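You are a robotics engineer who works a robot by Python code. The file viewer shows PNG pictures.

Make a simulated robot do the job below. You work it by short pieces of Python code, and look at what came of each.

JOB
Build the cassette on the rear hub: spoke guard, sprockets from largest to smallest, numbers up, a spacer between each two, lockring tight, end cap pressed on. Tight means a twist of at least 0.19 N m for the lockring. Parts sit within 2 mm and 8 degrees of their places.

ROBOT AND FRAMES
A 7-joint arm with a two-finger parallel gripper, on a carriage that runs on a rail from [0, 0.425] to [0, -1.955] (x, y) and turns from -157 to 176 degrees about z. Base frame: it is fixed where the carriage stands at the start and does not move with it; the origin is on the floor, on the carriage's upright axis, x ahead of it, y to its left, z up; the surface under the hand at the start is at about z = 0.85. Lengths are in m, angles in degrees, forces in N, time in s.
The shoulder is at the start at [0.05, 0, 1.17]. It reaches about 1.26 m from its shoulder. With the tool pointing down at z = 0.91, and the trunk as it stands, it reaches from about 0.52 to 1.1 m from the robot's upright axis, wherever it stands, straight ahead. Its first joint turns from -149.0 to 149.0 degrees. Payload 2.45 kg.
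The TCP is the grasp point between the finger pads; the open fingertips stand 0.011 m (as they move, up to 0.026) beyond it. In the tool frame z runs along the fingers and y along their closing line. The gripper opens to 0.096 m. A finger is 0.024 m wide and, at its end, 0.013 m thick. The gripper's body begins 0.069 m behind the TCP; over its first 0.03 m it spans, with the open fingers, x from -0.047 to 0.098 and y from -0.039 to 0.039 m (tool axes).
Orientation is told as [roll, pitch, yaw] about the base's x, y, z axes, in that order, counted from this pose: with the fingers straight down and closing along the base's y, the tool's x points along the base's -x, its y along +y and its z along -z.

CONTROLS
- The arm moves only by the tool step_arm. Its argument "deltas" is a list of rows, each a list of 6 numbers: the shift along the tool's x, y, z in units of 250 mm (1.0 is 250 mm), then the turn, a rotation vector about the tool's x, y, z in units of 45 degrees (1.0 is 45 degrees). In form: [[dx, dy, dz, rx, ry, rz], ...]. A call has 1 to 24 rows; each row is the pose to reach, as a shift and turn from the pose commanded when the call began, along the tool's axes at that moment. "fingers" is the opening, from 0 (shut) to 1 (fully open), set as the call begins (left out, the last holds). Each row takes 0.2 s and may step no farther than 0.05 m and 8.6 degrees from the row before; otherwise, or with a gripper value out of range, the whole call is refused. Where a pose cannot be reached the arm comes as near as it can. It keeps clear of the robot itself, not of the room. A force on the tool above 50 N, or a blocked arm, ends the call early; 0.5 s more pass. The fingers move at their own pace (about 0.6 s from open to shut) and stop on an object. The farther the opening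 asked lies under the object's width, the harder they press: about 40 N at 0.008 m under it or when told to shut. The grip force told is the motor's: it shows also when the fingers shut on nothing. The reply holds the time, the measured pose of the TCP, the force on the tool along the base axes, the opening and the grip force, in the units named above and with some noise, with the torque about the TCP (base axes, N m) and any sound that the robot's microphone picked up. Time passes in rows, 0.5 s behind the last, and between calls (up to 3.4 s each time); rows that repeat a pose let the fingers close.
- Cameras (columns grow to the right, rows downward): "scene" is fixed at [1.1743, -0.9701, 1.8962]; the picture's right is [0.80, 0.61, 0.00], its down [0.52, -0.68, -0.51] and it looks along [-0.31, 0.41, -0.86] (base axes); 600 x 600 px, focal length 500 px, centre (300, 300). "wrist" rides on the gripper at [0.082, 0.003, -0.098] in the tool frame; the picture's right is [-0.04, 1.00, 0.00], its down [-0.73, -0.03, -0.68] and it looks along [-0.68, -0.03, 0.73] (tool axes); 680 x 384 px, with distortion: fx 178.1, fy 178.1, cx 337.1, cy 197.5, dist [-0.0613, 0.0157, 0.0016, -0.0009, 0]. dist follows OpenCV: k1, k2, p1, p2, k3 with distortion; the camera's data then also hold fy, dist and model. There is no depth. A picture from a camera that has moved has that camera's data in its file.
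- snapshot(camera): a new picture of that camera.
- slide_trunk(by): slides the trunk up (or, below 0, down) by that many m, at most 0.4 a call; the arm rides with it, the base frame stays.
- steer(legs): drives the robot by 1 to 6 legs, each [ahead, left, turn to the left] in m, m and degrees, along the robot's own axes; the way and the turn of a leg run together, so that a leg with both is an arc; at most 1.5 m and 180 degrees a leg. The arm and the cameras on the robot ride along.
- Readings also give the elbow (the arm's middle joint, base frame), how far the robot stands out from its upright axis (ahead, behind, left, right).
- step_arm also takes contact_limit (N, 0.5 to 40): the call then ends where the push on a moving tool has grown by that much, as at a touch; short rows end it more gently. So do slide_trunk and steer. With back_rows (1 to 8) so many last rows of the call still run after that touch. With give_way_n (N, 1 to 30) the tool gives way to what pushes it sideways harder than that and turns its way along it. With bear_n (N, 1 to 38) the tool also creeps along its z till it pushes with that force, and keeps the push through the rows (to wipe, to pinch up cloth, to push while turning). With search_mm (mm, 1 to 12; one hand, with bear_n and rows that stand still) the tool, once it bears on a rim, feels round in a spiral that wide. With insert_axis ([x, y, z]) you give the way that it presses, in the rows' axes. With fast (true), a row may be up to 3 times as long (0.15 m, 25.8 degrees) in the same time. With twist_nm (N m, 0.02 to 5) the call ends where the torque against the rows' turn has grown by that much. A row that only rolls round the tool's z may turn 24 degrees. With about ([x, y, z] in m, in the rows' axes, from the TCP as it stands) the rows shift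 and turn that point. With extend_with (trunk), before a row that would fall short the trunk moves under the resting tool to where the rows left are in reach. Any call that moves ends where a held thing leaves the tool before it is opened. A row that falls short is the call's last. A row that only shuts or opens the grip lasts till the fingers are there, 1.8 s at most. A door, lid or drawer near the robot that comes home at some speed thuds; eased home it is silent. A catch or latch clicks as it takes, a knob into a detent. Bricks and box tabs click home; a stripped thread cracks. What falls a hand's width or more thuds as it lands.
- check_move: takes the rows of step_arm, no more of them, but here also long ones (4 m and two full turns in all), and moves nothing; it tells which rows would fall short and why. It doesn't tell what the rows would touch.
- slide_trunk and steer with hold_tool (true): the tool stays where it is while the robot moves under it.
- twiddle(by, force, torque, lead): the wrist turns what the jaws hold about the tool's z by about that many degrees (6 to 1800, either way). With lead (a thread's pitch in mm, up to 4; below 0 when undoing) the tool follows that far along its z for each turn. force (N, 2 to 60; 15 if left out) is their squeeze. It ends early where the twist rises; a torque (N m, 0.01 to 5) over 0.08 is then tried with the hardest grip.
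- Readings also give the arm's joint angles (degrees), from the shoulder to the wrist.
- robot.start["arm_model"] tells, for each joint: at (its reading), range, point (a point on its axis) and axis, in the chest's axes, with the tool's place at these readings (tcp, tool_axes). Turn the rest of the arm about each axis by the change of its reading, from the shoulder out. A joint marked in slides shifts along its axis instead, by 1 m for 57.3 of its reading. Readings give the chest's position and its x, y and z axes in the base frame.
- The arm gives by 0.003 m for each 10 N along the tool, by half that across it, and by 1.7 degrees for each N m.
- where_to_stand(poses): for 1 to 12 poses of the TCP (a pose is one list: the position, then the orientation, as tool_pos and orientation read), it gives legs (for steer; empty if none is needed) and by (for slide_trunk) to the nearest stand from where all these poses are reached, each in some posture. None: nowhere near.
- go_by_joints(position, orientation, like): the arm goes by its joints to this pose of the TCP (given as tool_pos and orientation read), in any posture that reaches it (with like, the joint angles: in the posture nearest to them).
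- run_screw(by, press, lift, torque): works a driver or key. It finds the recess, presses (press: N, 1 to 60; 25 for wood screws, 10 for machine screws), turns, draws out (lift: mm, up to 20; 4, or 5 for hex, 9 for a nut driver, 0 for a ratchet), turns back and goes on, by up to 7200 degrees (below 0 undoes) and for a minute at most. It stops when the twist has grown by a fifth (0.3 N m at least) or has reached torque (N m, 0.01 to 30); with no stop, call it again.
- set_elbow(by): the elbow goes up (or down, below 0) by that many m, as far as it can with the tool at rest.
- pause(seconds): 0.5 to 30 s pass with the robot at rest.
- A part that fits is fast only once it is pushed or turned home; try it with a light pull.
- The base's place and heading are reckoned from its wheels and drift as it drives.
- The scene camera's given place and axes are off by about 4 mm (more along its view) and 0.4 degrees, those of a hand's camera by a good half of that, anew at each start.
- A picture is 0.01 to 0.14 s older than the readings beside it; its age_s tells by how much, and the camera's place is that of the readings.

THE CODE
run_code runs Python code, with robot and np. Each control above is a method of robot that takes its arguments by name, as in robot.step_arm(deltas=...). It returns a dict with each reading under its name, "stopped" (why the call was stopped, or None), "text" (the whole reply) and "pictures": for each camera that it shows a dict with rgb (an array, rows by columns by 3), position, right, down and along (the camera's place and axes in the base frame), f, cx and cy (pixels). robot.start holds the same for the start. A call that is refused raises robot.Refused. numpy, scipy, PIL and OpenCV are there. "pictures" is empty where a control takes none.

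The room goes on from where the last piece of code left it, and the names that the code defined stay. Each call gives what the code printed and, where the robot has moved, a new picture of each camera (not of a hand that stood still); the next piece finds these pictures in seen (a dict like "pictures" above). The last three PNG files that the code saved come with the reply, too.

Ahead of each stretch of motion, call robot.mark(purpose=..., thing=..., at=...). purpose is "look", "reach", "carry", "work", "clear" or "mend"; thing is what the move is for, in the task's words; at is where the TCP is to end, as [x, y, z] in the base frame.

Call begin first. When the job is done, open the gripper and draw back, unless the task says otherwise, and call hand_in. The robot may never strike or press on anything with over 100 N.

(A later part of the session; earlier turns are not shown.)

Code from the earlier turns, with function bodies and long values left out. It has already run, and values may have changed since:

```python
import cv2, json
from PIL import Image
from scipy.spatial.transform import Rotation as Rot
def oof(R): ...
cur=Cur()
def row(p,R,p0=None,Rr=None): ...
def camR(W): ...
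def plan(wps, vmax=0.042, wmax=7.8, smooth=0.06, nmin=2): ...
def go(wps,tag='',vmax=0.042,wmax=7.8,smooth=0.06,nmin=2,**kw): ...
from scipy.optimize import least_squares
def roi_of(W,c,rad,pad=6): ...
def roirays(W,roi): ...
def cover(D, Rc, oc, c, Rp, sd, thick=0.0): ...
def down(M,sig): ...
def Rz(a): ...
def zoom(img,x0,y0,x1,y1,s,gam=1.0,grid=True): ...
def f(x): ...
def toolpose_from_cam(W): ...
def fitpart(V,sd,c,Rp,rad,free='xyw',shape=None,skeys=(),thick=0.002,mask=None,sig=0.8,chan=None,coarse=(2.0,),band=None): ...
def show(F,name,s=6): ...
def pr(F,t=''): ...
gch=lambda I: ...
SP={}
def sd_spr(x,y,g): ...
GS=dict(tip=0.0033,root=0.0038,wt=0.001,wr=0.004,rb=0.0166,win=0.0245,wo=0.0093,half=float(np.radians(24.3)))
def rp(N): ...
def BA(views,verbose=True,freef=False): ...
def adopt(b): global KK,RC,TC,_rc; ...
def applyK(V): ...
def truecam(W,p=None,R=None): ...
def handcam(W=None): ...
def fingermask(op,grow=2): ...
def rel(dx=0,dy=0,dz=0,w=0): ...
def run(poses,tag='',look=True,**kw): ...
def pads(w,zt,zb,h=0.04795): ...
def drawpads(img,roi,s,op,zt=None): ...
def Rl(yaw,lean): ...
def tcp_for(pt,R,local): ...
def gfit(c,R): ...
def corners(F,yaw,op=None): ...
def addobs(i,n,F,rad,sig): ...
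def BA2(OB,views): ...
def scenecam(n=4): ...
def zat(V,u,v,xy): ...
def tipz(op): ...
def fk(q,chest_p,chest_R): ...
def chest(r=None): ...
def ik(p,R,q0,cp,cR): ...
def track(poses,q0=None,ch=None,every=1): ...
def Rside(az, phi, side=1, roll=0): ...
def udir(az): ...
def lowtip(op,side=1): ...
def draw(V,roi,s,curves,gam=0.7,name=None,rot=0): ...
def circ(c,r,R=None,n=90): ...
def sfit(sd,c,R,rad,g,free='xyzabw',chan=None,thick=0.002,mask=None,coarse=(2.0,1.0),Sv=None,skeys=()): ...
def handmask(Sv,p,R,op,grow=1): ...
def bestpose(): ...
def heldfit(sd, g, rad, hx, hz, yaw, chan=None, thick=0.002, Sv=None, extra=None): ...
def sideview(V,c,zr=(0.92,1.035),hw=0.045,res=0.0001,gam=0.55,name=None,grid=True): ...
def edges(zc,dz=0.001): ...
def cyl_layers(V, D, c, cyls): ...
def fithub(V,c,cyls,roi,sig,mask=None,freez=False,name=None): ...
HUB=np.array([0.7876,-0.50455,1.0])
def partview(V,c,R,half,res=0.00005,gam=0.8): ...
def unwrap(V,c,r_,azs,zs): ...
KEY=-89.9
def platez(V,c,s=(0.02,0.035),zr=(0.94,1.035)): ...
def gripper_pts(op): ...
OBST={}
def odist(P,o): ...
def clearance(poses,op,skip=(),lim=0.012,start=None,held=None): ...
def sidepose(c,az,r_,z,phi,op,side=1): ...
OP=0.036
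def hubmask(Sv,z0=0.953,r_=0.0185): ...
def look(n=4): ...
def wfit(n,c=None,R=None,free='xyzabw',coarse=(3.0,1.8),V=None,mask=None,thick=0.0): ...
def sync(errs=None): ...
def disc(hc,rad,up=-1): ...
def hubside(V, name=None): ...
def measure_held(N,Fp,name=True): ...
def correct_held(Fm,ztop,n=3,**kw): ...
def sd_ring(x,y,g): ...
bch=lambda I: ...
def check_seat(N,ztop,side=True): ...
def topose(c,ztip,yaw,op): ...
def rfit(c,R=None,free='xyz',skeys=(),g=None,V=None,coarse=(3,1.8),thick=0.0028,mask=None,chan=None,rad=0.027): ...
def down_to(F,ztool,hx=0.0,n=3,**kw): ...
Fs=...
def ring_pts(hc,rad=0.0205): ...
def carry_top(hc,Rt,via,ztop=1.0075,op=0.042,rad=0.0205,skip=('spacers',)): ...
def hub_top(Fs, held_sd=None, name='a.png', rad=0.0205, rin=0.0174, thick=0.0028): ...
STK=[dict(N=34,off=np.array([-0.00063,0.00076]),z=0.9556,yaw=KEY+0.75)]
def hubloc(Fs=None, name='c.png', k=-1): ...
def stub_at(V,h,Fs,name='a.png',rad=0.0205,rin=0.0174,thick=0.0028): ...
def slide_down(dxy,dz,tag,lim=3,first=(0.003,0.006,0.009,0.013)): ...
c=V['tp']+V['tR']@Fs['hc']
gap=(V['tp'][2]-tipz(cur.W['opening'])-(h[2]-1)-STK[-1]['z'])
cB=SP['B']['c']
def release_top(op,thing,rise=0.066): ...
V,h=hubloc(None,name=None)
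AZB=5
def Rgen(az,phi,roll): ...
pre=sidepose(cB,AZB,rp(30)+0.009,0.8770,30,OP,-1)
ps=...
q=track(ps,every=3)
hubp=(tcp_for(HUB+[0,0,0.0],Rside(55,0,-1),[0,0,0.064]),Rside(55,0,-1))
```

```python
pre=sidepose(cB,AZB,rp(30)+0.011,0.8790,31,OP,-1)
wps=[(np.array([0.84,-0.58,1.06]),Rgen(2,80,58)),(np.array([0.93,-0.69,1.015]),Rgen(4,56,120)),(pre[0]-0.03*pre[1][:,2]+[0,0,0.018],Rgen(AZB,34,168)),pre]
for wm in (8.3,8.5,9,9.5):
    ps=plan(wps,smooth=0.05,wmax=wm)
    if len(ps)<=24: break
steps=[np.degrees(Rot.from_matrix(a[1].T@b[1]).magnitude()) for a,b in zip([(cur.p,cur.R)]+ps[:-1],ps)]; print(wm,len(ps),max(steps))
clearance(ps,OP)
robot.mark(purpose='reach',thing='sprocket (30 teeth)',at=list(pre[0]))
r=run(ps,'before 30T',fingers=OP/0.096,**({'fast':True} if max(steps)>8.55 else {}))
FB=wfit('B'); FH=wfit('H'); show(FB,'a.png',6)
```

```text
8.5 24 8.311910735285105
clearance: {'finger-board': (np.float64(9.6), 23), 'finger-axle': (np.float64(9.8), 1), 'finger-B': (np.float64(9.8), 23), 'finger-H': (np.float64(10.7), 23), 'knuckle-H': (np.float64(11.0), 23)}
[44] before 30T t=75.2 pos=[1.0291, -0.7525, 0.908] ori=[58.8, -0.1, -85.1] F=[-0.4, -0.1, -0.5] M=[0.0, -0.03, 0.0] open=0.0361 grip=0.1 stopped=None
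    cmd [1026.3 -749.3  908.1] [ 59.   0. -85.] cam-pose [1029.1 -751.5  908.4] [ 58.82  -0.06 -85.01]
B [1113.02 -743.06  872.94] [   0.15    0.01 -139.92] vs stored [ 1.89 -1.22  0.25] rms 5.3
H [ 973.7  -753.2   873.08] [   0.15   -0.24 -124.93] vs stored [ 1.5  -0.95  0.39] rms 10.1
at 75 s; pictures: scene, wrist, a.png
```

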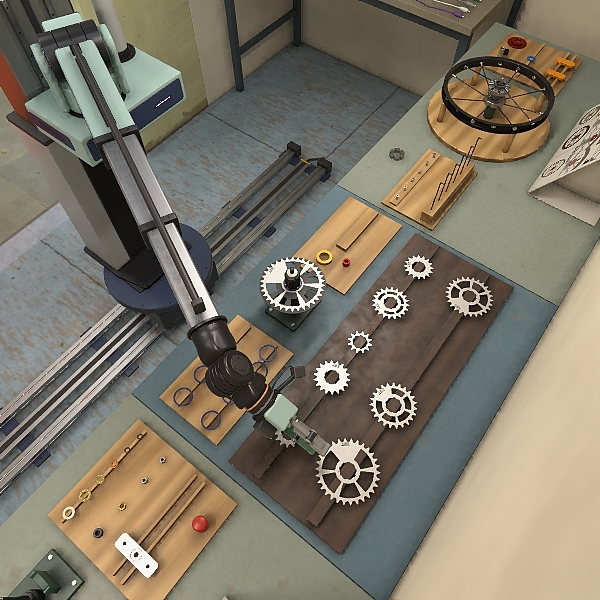

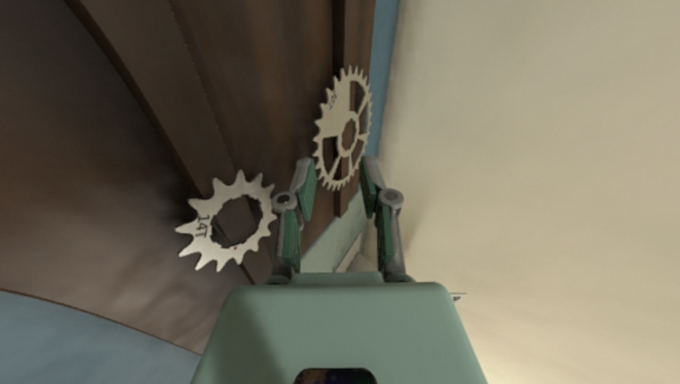

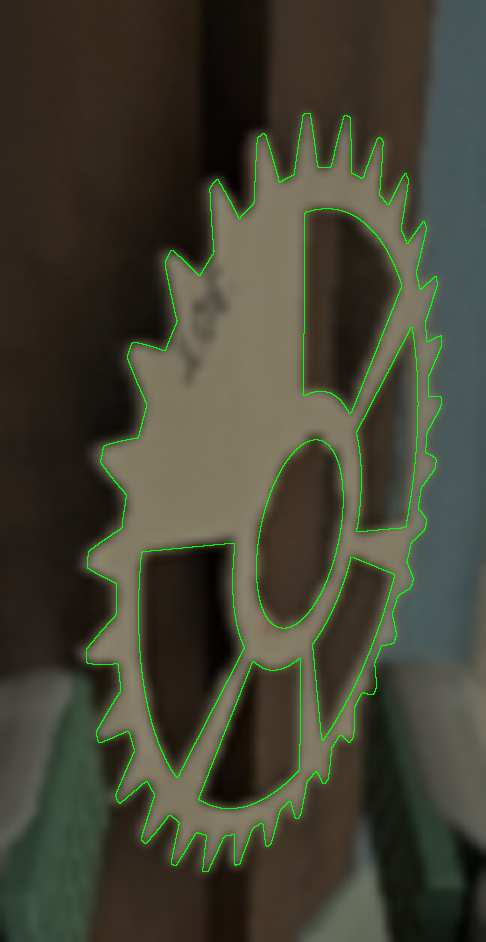

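```python
def tipR(deg): return Rot.from_euler('y',deg,degrees=True).as_matrix()
def nudge(n,az,side,ref,dpush=0.0175,phis=(30,26)):
    sp=SP[n]; R_=rp(sp['N']); r0=np.linalg.norm((cur.p+cur.R@lowtip(OP,side)-sp['c'])[:2]); r1=R_-0.0007-dpush
    k=int(np.ceil((r0-r1)/0.005)); rs=np.linspace(r0,r1,k+1)[1:]
    ps=[sidepose(sp['c'],az,r_,0.8748+(0.001 if i==0 else 0),phis[0]+(phis[1]-phis[0])*(i+1)/k,OP,side) for i,r_ in enumerate(rs)]
    ps+=[ps[-1],sidepose(sp['c'],az,r1+0.005,0.8748,phis[1],OP,side)]
    clearance(ps,OP,skip=n,lim=0.006)
    robot.mark(purpose='work',thing='sprocket (%d teeth)'%sp['N'],at=list(ps[-1][0]))
    r=run(ps,'nudge',contact_limit=12)
    Sv=scenecam(); p,R=bestpose()
    F=sfit(sd_spr,sp['c']+udir(az)*(dpush+0.001)-[0,0,0.001],tipR(9)@Rz(sp['yaw']),R_+0.01,dict(GS,N=sp['N']),'xyabw',thick=0,mask=handmask(Sv,p,R,OP),Sv=Sv,coarse=(3,2,1)); pr(dict(F,g={}),'scene')
    show(F,'b.png',8)
    Fr=wfit(ref,coarse=(4,2.5,1.5)); e=Fr['c']-SP[ref]['c']
    V=truecam(cur.W); V['position']=V['position']-e; V['tp']=V['tp']-e
    Fw=wfit(n,F['c'],F['R'],V=V,coarse=(2.5,1.5)); show(Fw,'a.png',6)
    tp=V['tp']+V['tR']@lowtip(OP,side); print('tilt',np.degrees(np.arccos(Fw['R'][2,2])),'tip',tp*1000,'r',np.linalg.norm((Fw['c']-tp)[:2])*1000,'az',np.degrees(np.arctan2(*(Fw['c']-tp)[1::-1])),'below top',(Fw['R'].T@(tp-Fw['c']))[2]*1000)
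    return Fw,e
sync([FB['c']-SP['B']['c'],FH['c']-SP['H']['c']])
Fw,e=nudge('B',AZB,-1,'H')
```

```text
sync [1027.4 -750.4  908.1] [ 58.86  -0.06 -85.03]
clearance: {'knuckle-H': (np.float64(4.5), 2), 'finger-board': (np.float64(4.8), 5), 'link-H': (np.float64(5.0), 3)}
[45] nudge t=77.3 pos=[1.048, -0.7476, 0.9019] ori=[64.1, 0.2, -85.1] F=[0.6, 0.0, -1.0] M=[0.0, 0.0, 0.0] open=0.0361 grip=0.1 stopped=None
    cmd [1047.9 -747.4  902.6] [ 64.  -0. -85.] cam-pose [1047.5 -747.7  903.2] [ 64.03   0.07 -85.08]
scene [1126.19 -739.02  871.69] [  -6.61   -7.36 -138.13] rms 24.65 {}
H [ 973.19 -754.49  873.39] [  -0.01   -0.07 -125.  ] vs stored [ 0.99 -2.25  0.7 ] rms 10.1
B [1126.39 -739.5   872.05] [  -6.47   -7.61 -138.26] vs stored [15.26  2.34 -0.63] rms 7.6
tilt 9.976966763726628 tip [1062.3459 -744.0574  874.7086] r 64.20423347638241 az 4.074886057220091 below top -8.49351534734298
at 77 s; pictures: scene, wrist, b.png, a.png
```

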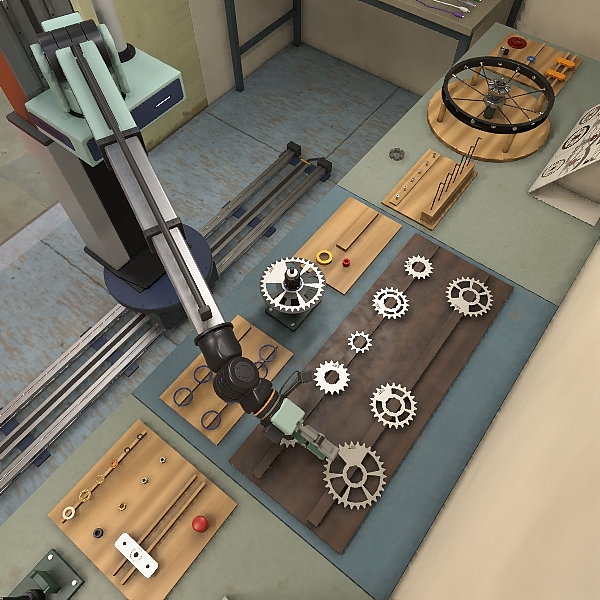

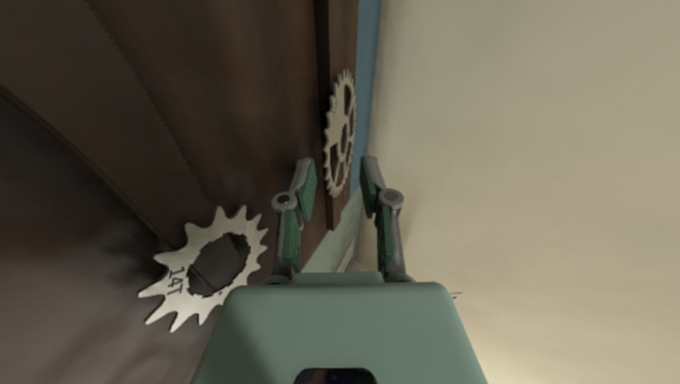

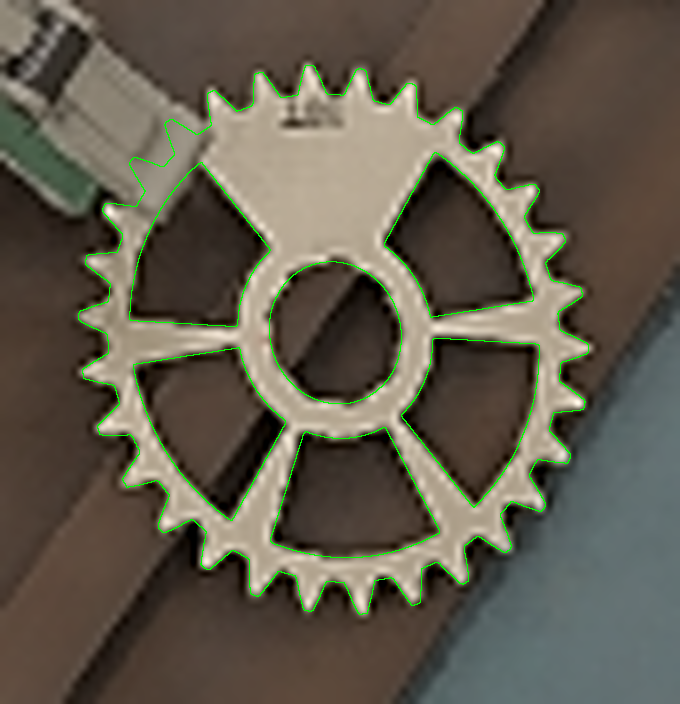

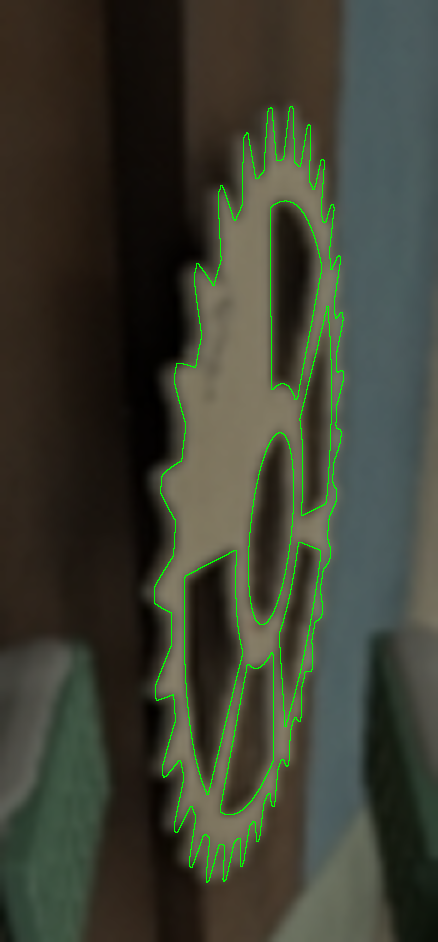

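```python
def pinch(n,Fw,e,az,side,xtip=1.0925):
    sp=SP[n]; sync([e]); c2=Fw['c'].copy(); r0=np.linalg.norm((cur.p+cur.R@lowtip(OP,side)-c2)[:2]); rf=(c2[0]-xtip+0.012*np.sin(np.radians(abs(az))))/np.cos(np.radians(az))
    ph0=np.degrees(np.arcsin(-cur.R[2,2])); k=6
    ins=[sidepose(c2,az,r0+(rf-r0)*(i+1)/k,[0.8741,0.8736][min(i,1)],ph0+(16-ph0)*min(1,(i+1)/4.5),OP,side) for i in range(k)]
    clearance(ins,OP,skip=n,lim=0.006); print('final r',rf)
    robot.mark(purpose='reach',thing='sprocket (%d teeth)'%sp['N'],at=list(ins[-1][0]))
    r=run(ins,'slide in',contact_limit=8)
    draw(truecam(cur.W),(280,15,400,230),6,[],name='a.png',rot=-side)
    Sv=scenecam(); p,R=bestpose()
    F=sfit(sd_spr,Fw['c'],Fw['R'],rp(sp['N'])+0.01,dict(GS,N=sp['N']),'xyw',thick=0,mask=handmask(Sv,p,R,OP),Sv=Sv,coarse=(2,1)); pr(dict(F,g={}))
    if r['stopped'] or np.linalg.norm(F['c']-Fw['c'])>0.006: return None
    r=run([rel()],'pinch',fingers=0)
    draw(truecam(cur.W),(280,15,400,230),6,[],name='b.png',rot=-side)
    Fh=heldfit(sd_spr,dict(GS,N=sp['N']),rp(sp['N'])+0.01,0,rf+0.0265,Fw['ori'][2],thick=0); show(Fh,'c.png',8)
    Rl_=Rside(0,0,side)@Fh['hR']; Fh['hang']=np.degrees(np.arctan2(Rl_[1,0],Rl_[0,0])); print('key rel. tool az',Fh['hang'])
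    return Fh
Fh=pinch('B',Fw,e,AZB,-1)
```

```text
sync [1046.5 -745.5  902.5] [ 64.04   0.09 -85.07]
clearance: {'finger-board': (np.float64(2.8), 4), 'link-H': (np.float64(5.3), 3), 'finger-railF': (np.float64(6.0), 5)}
final r 0.03506717378685942
[46] slide in t=79.0 pos=[1.0715, -0.7458, 0.8974] ori=[73.9, -0.1, -85.0] F=[0.4, -0.2, 0.1] M=[0.02, 0.01, -0.01] open=0.0361 grip=0.1 stopped=None
    cmd [1071.1 -744.3  898.2] [ 74.   0. -85.] cam-pose [1071.  -746.3  897.9] [ 73.92  -0.02 -84.96]
 [1126.2  -739.13  872.05] [  -6.48   -7.6  -138.22] rms 23.86 {}
[47] pinch t=79.7 pos=[1.0716, -0.7458, 0.8971] ori=[73.9, -0.1, -85.1] F=[0.1, -0.4, 0.2] M=[0.01, 0.04, -0.01] open=0.002 grip=36.6 stopped=None
    ['mean force: [-0.2, -0.06, -0.24]']
    cmd [1071.1 -744.3  898.2] [ 74.   0. -85.] cam-pose [1071.  -746.2  897.5] [ 73.86  -0.01 -84.96]
held: world [1129.04 -739.14  881.81] [  -9.74  -12.94 -137.46] in hand [ 1.31  1.   60.32] x-axis rel. tool az -143.61 rms 24.6
key rel. tool az -143.60590808881568
at 80 s; pictures: scene, wrist, a.png, b.png, c.png
```

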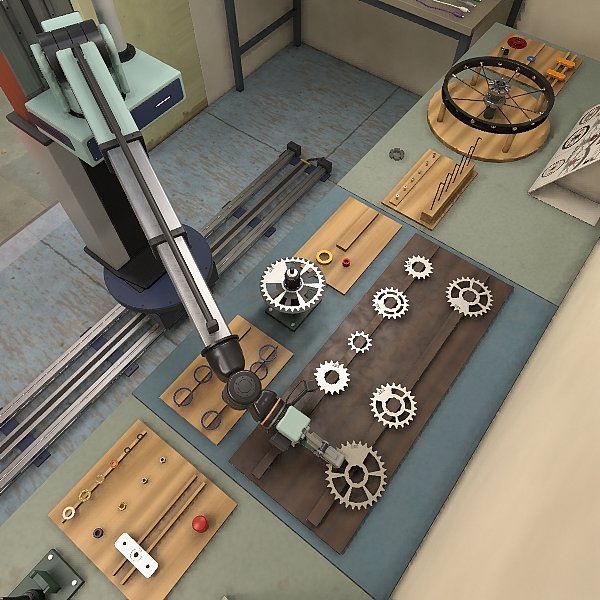

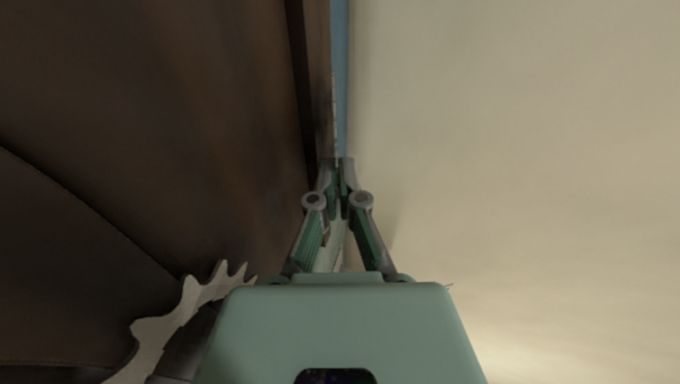

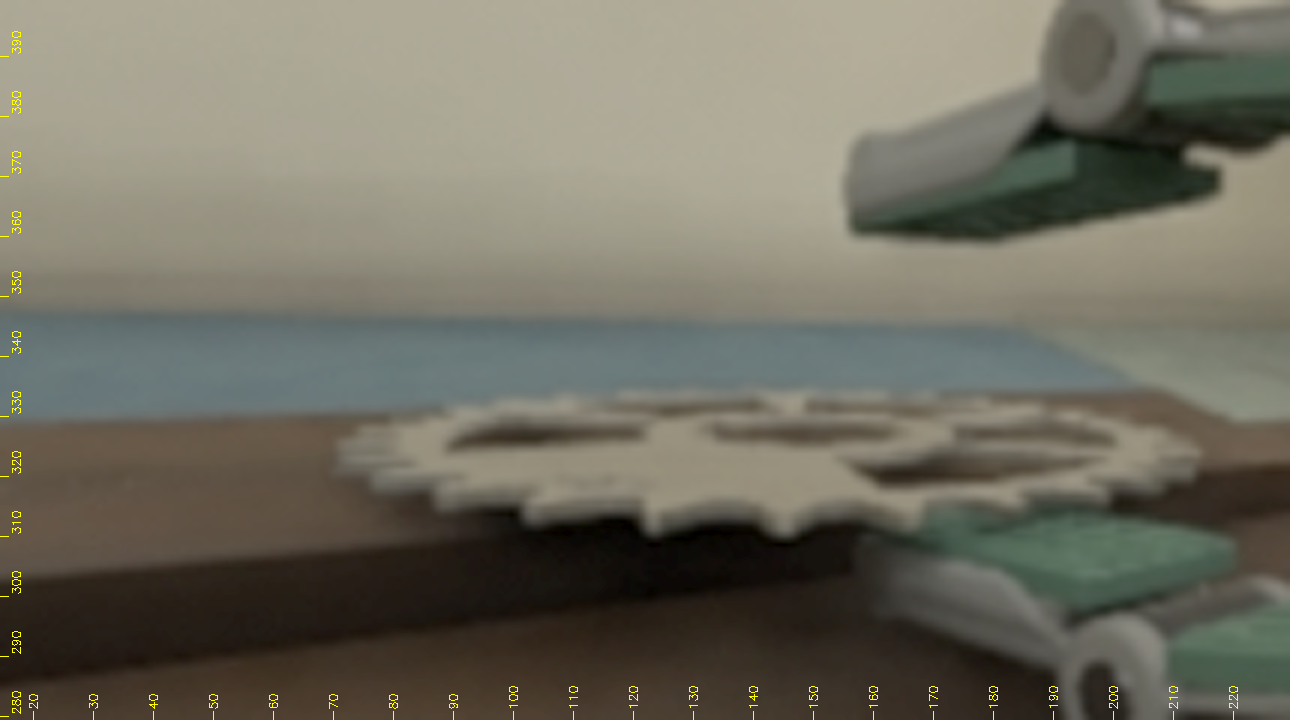

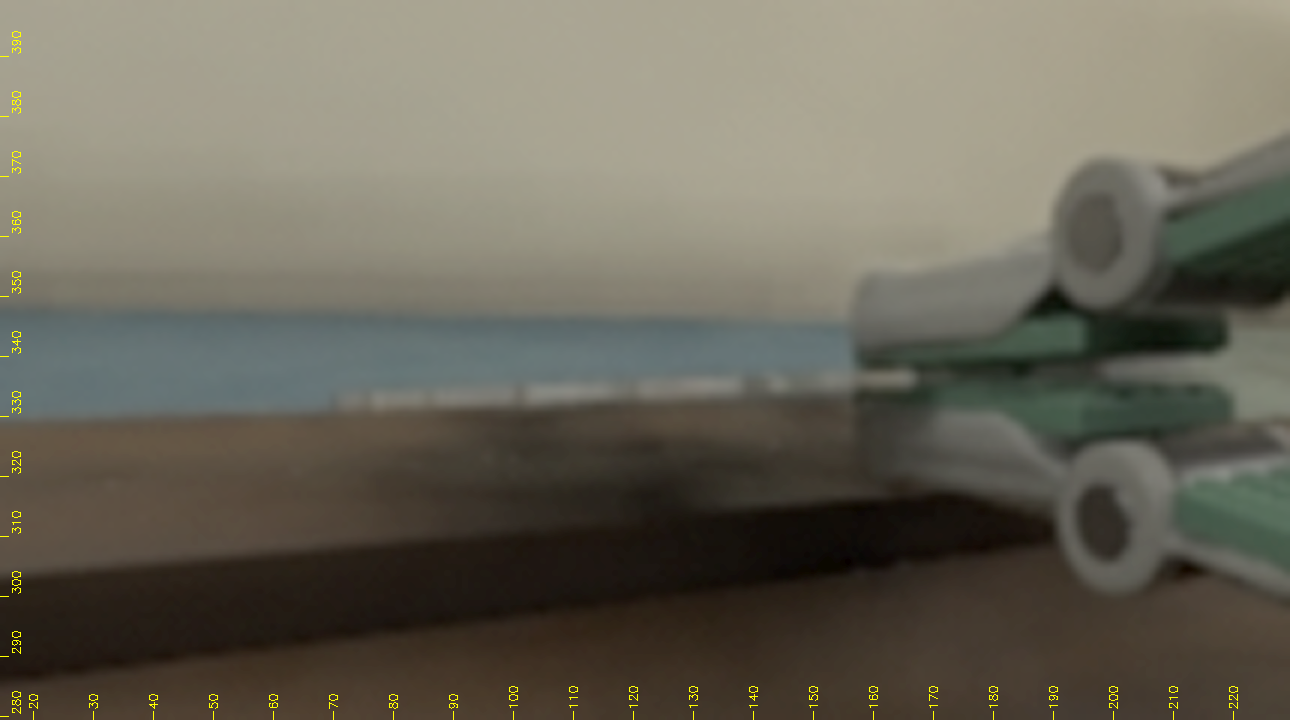

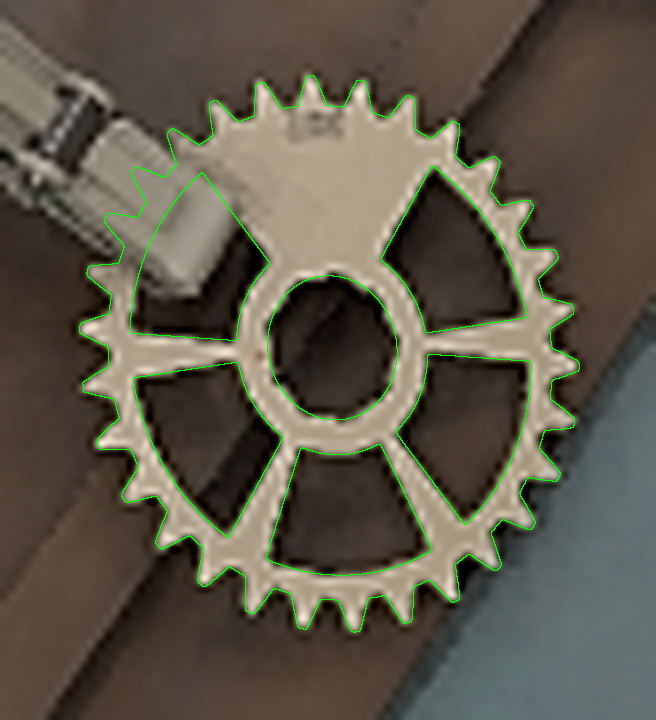

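```python
def fit_over(Sv,N,c,Rp,free,mask,unders):
    roi=roi_of(Sv,c,rp(N)+0.008); D=roirays(Sv,roi); x0,y0,x1,y1=roi
    I=Sv['rgb'][y0:y1,x0:x1].astype(float).mean(2); w=mask[y0:y1,x0:x1].astype(float); g=dict(GS,N=N)
    U=np.zeros(D.shape[:2])
    for s in unders: U=np.maximum(U,cover(D,camR(Sv),Sv['position'],np.r_[HUB[:2]+s['off'],s['z']],Rz(s['yaw']),lambda a,b:sd_spr(a,b,dict(GS,N=s['N']))))
    def un(x):
        d=dict(zip(free,x)); return c+np.array([d.get('x',0),d.get('y',0),d.get('z',0)])*1e-3,Rot.from_rotvec([d.get('a',0),d.get('b',0),0],degrees=True).as_matrix()@Rp@Rz(d.get('w',0))
    def M(x): cc,RR=un(x); return cover(D,camR(Sv),Sv['position'],cc,RR,lambda a,b:sd_spr(a,b,g))
    x=np.zeros(len(free)); sig=0.5 if 'dist' not in Sv else 0.9
    for sg in (2.0,1.1,sig):
        Ib=cv2.GaussianBlur(I,(0,0),np.sqrt(sg**2-sig**2)) if sg>sig else I
        m=down(M(x),sg+0.7); ww=w*((m>0.02)&(m<0.98)); Gs=lambda A: cv2.GaussianBlur(A,(0,0),2+1.5*sg); sw=Gs(ww)+1e-6
        def f(x):
            m=M(x-20); A=down(m,sg); B=down((1-m)*U,sg); E=lambda X: Gs(ww*X)/sw
            a,b,i=E(A),E(B),E(Ib); aa=E(A*A)-a*a+2e-3; bb=E(B*B)-b*b+2e-3; ab=E(A*B)-a*b; ai=E(A*Ib)-a*i; bi=E(B*Ib)-b*i; det=aa*bb-ab*ab
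            ka=(ai*bb-bi*ab)/det; kb=(bi*aa-ai*ab)/det
            return np.r_[(Ib-i-ka*(A-a)-kb*(B-b))[ww>0],(x-20)*0.05]
        s=least_squares(f,x+20,diff_step=2e-3,loss='soft_l1',f_scale=5,max_nfev=20); x=s.x-20
    cc,RR=un(x); return dict(c=cc,R=RR,g={},rms=float(np.sqrt(np.mean(s.fun**2))),roi=roi,M=M(x),ori=Rot.from_matrix(RR).as_euler('xyz',degrees=True),V=Sv)
def measure_held(N,Fp):
    p,R=bestpose(); V=truecam(cur.W,p,R); h=hubside(V,'a.png'); dz=h['ztop']-1.015
    print('wrist',{k:np.round(np.array(v)*1000,2) for k,v in h.items() if k!='rgt'})
    if abs(dz)>0.003 or abs(h['wax']-0.009)>0.001: print('   (axle not read; height from the arm)'); dz=0
    Sv=scenecam(); c=p+R@Fp['hc']; c[2]-=dz; Rp=R@Fp['hR']
    m=handmask(Sv,p,R,0.002)*hubmask(Sv,min(c[2],0.994),0.0175 if c[2]<0.995 else 0.013)
    F=fit_over(Sv,N,c,Rp,'xyw',m,STK)
    e=F['c']-HUB; print('top z %.1f'%(c[2]*1000),'offset',(e[:2]*1000).round(2),'yaw err %.2f'%(F['ori'][2]-KEY),'tilt',F['ori'][:2].round(2),'rms %.1f'%F['rms'])
    show(F,'b.png',9); F['e']=e; return F
del OBST['B']; sync()
azh=KEY-Fh['hang']; Rh=Rside(azh,0,-1); ph=tcp_for(HUB+[0,0,0.027],Rh,Fh['hc']); print(azh,ph)
ps=plan([(cur.p+[-0.008,0,0.045],Rside(6,13,-1)),(np.array([0.92,-0.665,1.02]),Rside(30,5,-1)),(ph+[0.045,-0.03,0.012],Rside(azh-3,0,-1)),(ph,Rh)],vmax=0.04,smooth=0.05)
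ps+=[(ph+[0,0,-z],Rh) for z in (0.007,0.015,0.02)]
clearance(ps,0.002,held=disc(Fh['hc'],0.064),lim=0.015); print(robot.check_move(deltas=[row(p,R) for p,R in ps])['text'])
robot.mark(purpose='carry',thing='sprocket (30 teeth)',at=list(ph-[0,0,0.052]))
r=run(ps,'30T over hub')
Fm=measure_held(30,Fh)
```

```text
sync [1071.2 -745.5  897.6] [ 73.9   -0.03 -85.01]
53.705908088815676 [ 0.753  -0.5539  1.026 ]
clearance: {'held-hub': (np.float64(7.0), 15), 'body-H': (np.float64(9.4), 0), 'finger-railF': (np.float64(10.7), 0), 'held-board': (np.float64(11.0), 0), 'held-axle': (np.float64(11.0), 14), 'link-H': (np.float64(13.9), 0), 'body-railN': (np.float64(14.5), 0)}
every row is in reach
[48] 30T over hub t=83.4 pos=[0.7517, -0.555, 1.0042] ori=[90.2, -0.2, -36.4] F=[0.4, -0.9, -0.5] M=[-0.03, 0.03, 0.03] open=0.002 grip=36.2 stopped=None
    cmd [ 753.  -553.9 1006. ] [ 90.     0.   -36.29] cam-pose [ 751.1 -553.9 1005.7] [ 90.16  -0.07 -36.35]
wrist {'lat': np.float64(-0.9), 'wax': np.float64(8.7), 'ztop': np.float64(1016.47), 'body': array([-17.85,  16.25])}
top z 1005.2 offset [1.51 0.48] yaw err -0.06 tilt [0.15 0.09] rms 36.6
at 83 s; pictures: scene, wrist, a.png, b.png
```

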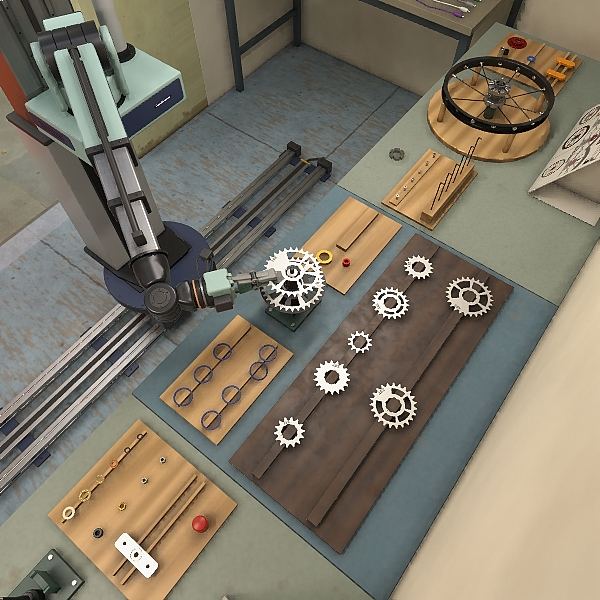

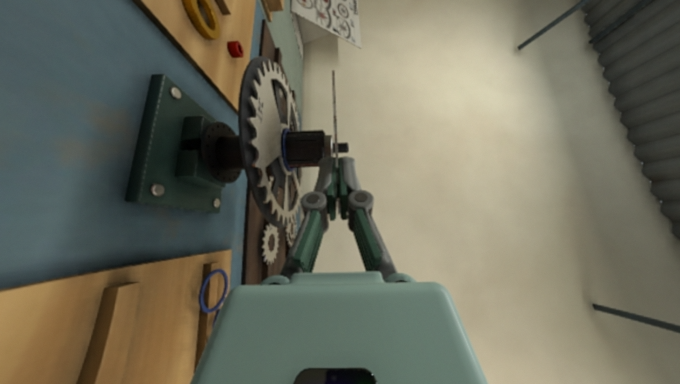

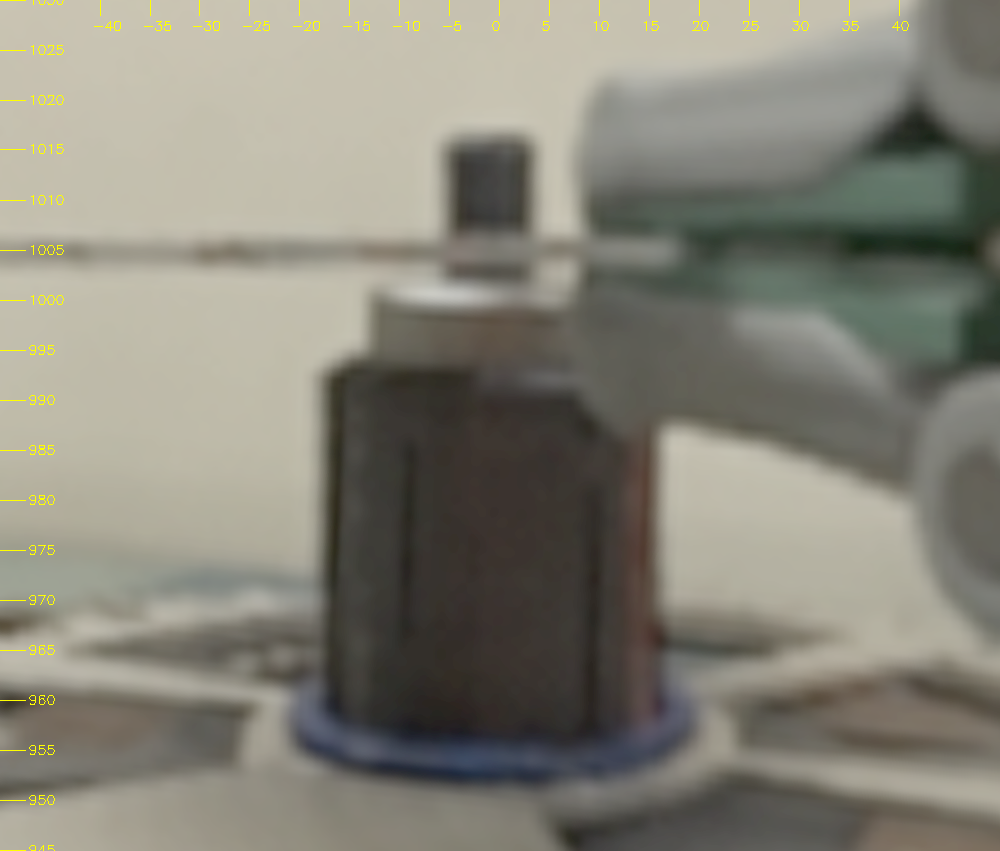

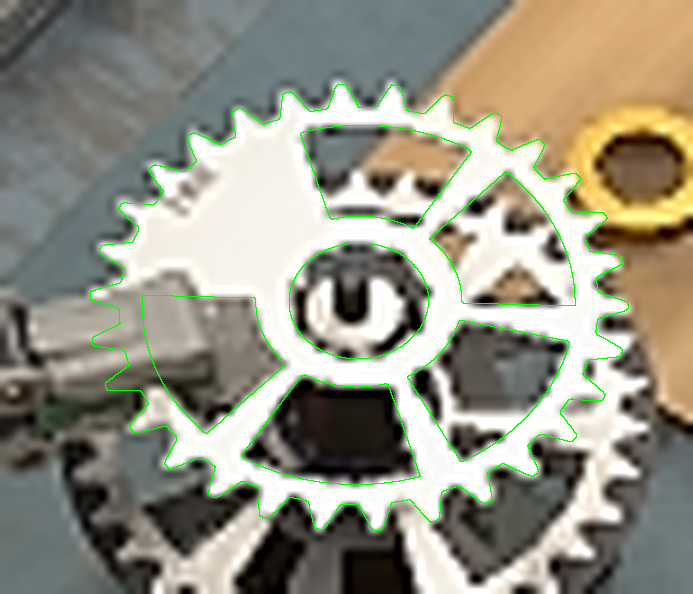

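```python
p0=cur.p+[-0.0013,-0.0007,0]
r=run([(p0-[0,0,z],cur.R) for z in (0.003,0.007,0.010,0.013,0.017)],'onto splines',contact_limit=4)
Fm=measure_held(30,Fh)
```

```text
[49] onto splines t=84.8 pos=[0.7509, -0.5549, 0.9885] ori=[90.2, -0.1, -36.2] F=[-1.7, 0.8, -0.4] M=[0.02, 0.02, 0.11] open=0.002 grip=36.1 stopped=None
    cmd [ 751.7 -554.6  989. ] [ 90.     0.   -36.29] cam-pose [ 750.8 -553.6  990.4] [ 90.15  -0.05 -36.11]
wrist {'lat': np.float64(-1.35), 'wax': np.float64(9.6), 'ztop': np.float64(1015.96), 'body': array([-14.75,  22.25])}
top z 989.8 offset [ 0.74 -0.33] yaw err 0.14 tilt [0.12 0.09] rms 36.4
at 85 s; pictures: scene, wrist, a.png, b.png
```

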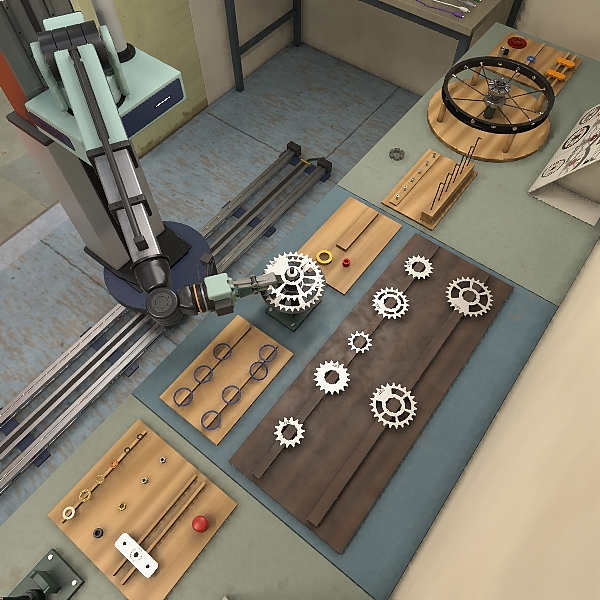

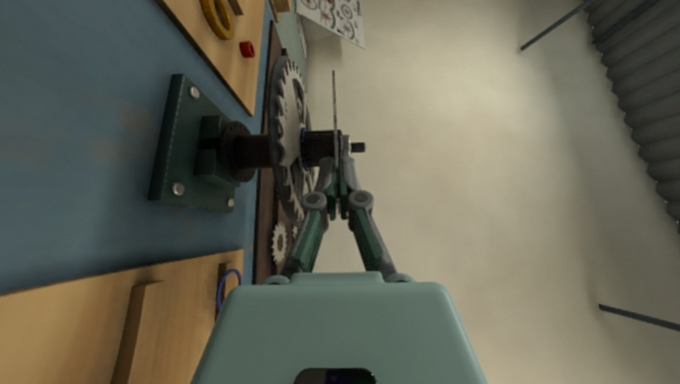

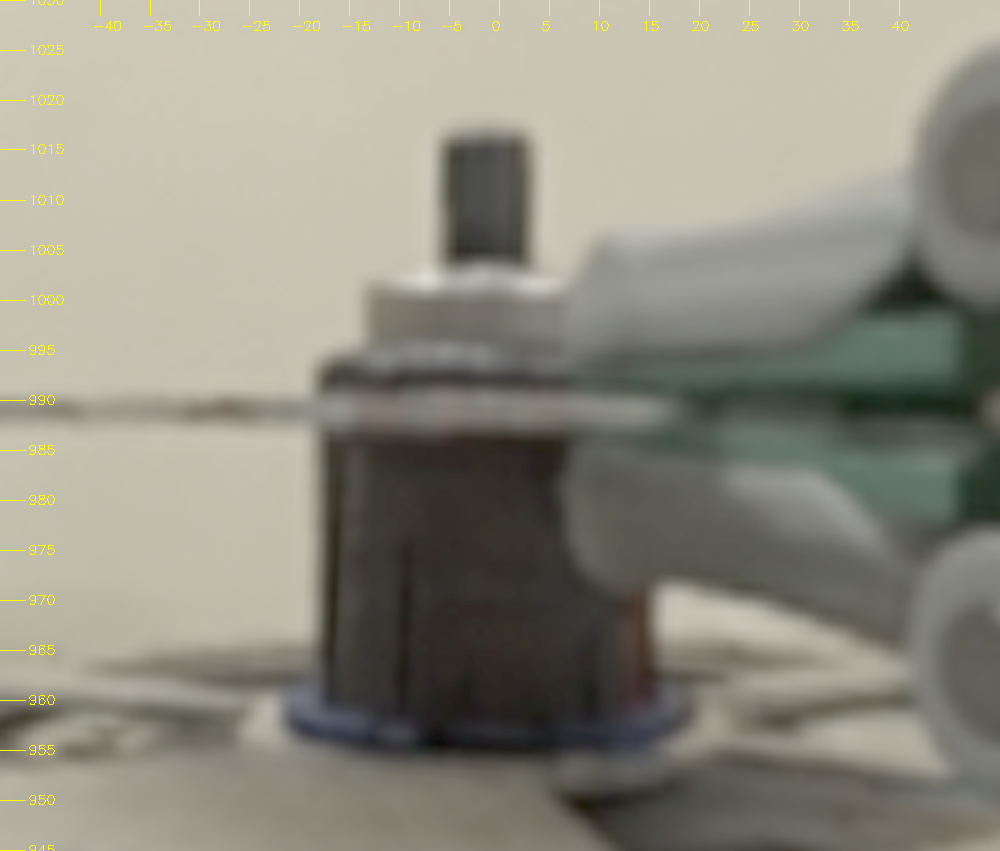

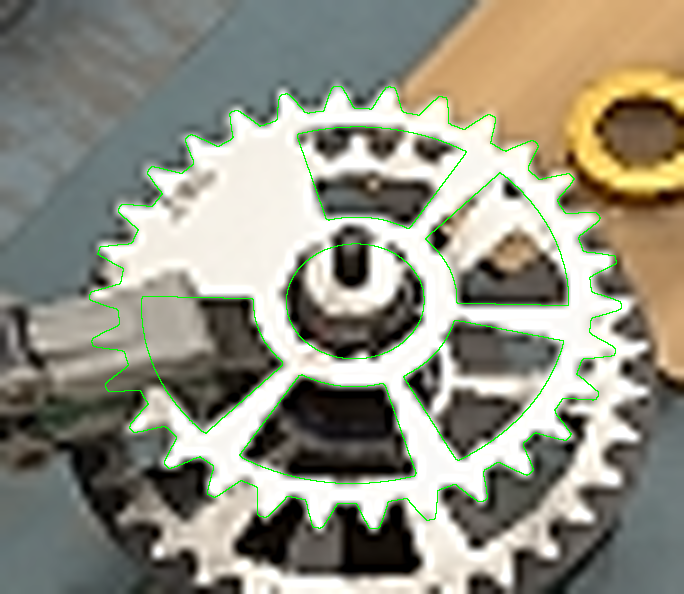

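```python
import inspect
p0=cur.p+np.array([-0.0006,0.0003,0])
ps=[(p0-[0,0,z],cur.R) for z in (0.003,0.007,0.011,0.015)]
clearance(ps,0.006,lim=0.008)
robot.mark(purpose='carry',thing='sprocket (30 teeth)',at=list(ps[-1][0]))
r=run(ps,'lower 30T',contact_limit=6)
F=measure_held(30,Fh)
```

```text
clearance: {'knuckle-guard': (np.float64(1.5), 3), 'finger-stack': (np.float64(2.0), 3), 'knuckle-stack': (np.float64(2.6), 3), 'finger-guard': (np.float64(6.0), 3), 'link-guard': (np.float64(7.0), 3)}
[50] lower 30T t=86.1 pos=[0.7519, -0.5549, 0.9728] ori=[90.2, 0.0, -36.3] F=[0.8, -0.9, -0.2] M=[-0.05, 0.04, -0.02] open=0.002 grip=35.9 stopped=None
    cmd [ 751.1 -554.3  974. ] [ 90.     0.   -36.29] cam-pose [ 750.  -554.4  973.8] [ 90.09  -0.1  -36.41]
wrist {'lat': np.float64(-0.85), 'wax': np.float64(8.8), 'ztop': np.float64(1015.93), 'body': array([-17.75,  12.25])}
top z 973.8 offset [0.05 0.24] yaw err -0.09 tilt [0.13 0.01] rms 38.2
at 86 s; pictures: scene, wrist, a.png, b.png
```

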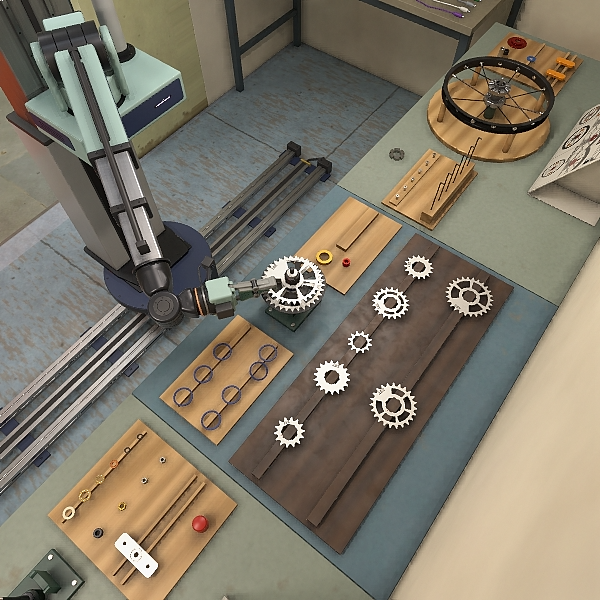

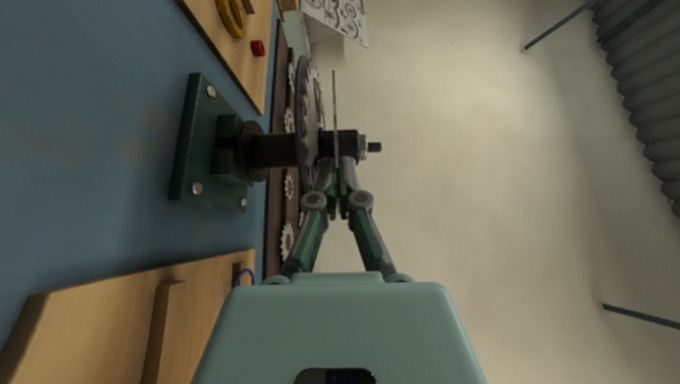

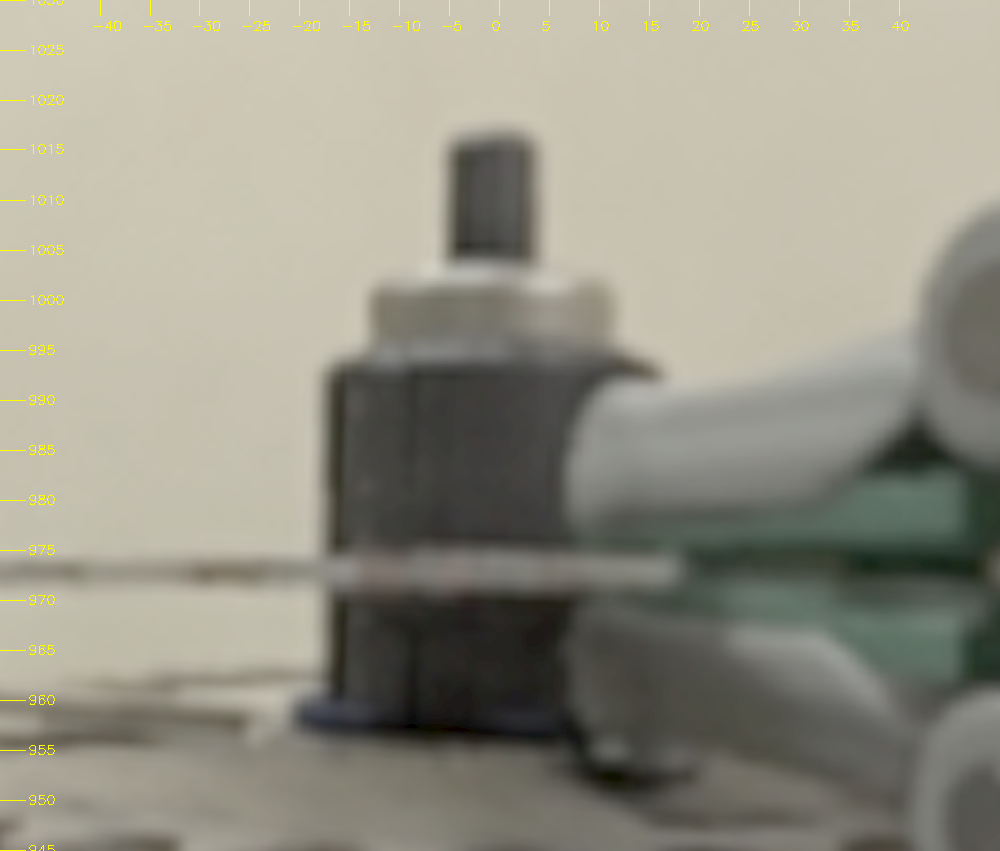

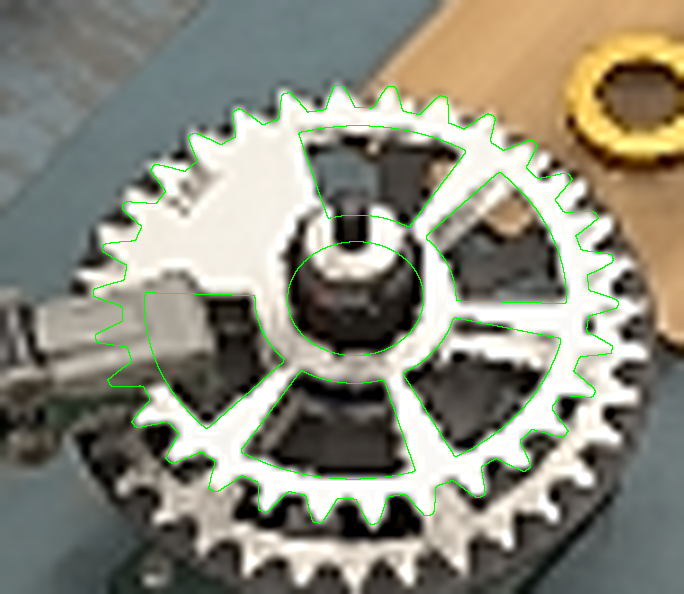

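```python
robot.mark(purpose='clear',thing='sprocket (30 teeth)',at=list(cur.p-cur.R[:,2]*0.052))
run([rel()],'release',fingers=0.006/0.096,look=False)
r=run([(cur.p-cur.R[:,2]*d+[0,0,0.0005],cur.R) for d in (0.006,0.018,0.034,0.052)],'draw out',contact_limit=10)
F=check_seat(30,0.9603)
```

```text
[51] release t=87.1 pos=[0.7522, -0.5546, 0.9729] ori=[90.1, -0.1, -36.4] F=[-0.5, -0.5, 0.7] M=[-0.04, 0.0, 0.04] open=0.0064 grip=0.1 stopped=None
    ['mean force: [-0.17, -0.43, 0.89]']
    cmd [ 751.1 -554.3  974. ] [ 90.     0.   -36.29] cam-pose [ 750.3 -554.   973.9] [ 90.06  -0.14 -36.41]
[52] draw out t=89.6 pos=[0.7218, -0.5981, 0.9728] ori=[90.1, -0.2, -36.4] F=[-0.8, 0.2, 0.0] M=[0.0, 0.04, -0.03] open=0.0064 grip=0.1 stopped=None
    cmd [ 720.3 -596.3  974.5] [ 90.     0.   -36.29] cam-pose [ 721.3 -597.6  973.6] [ 90.13  -0.11 -36.43]
seat offset [-0.06  0.18] tilt [-0.16  0.21] yaw err -0.57 rms 53.8
at 90 s; pictures: scene, wrist, b.png, a.png
```

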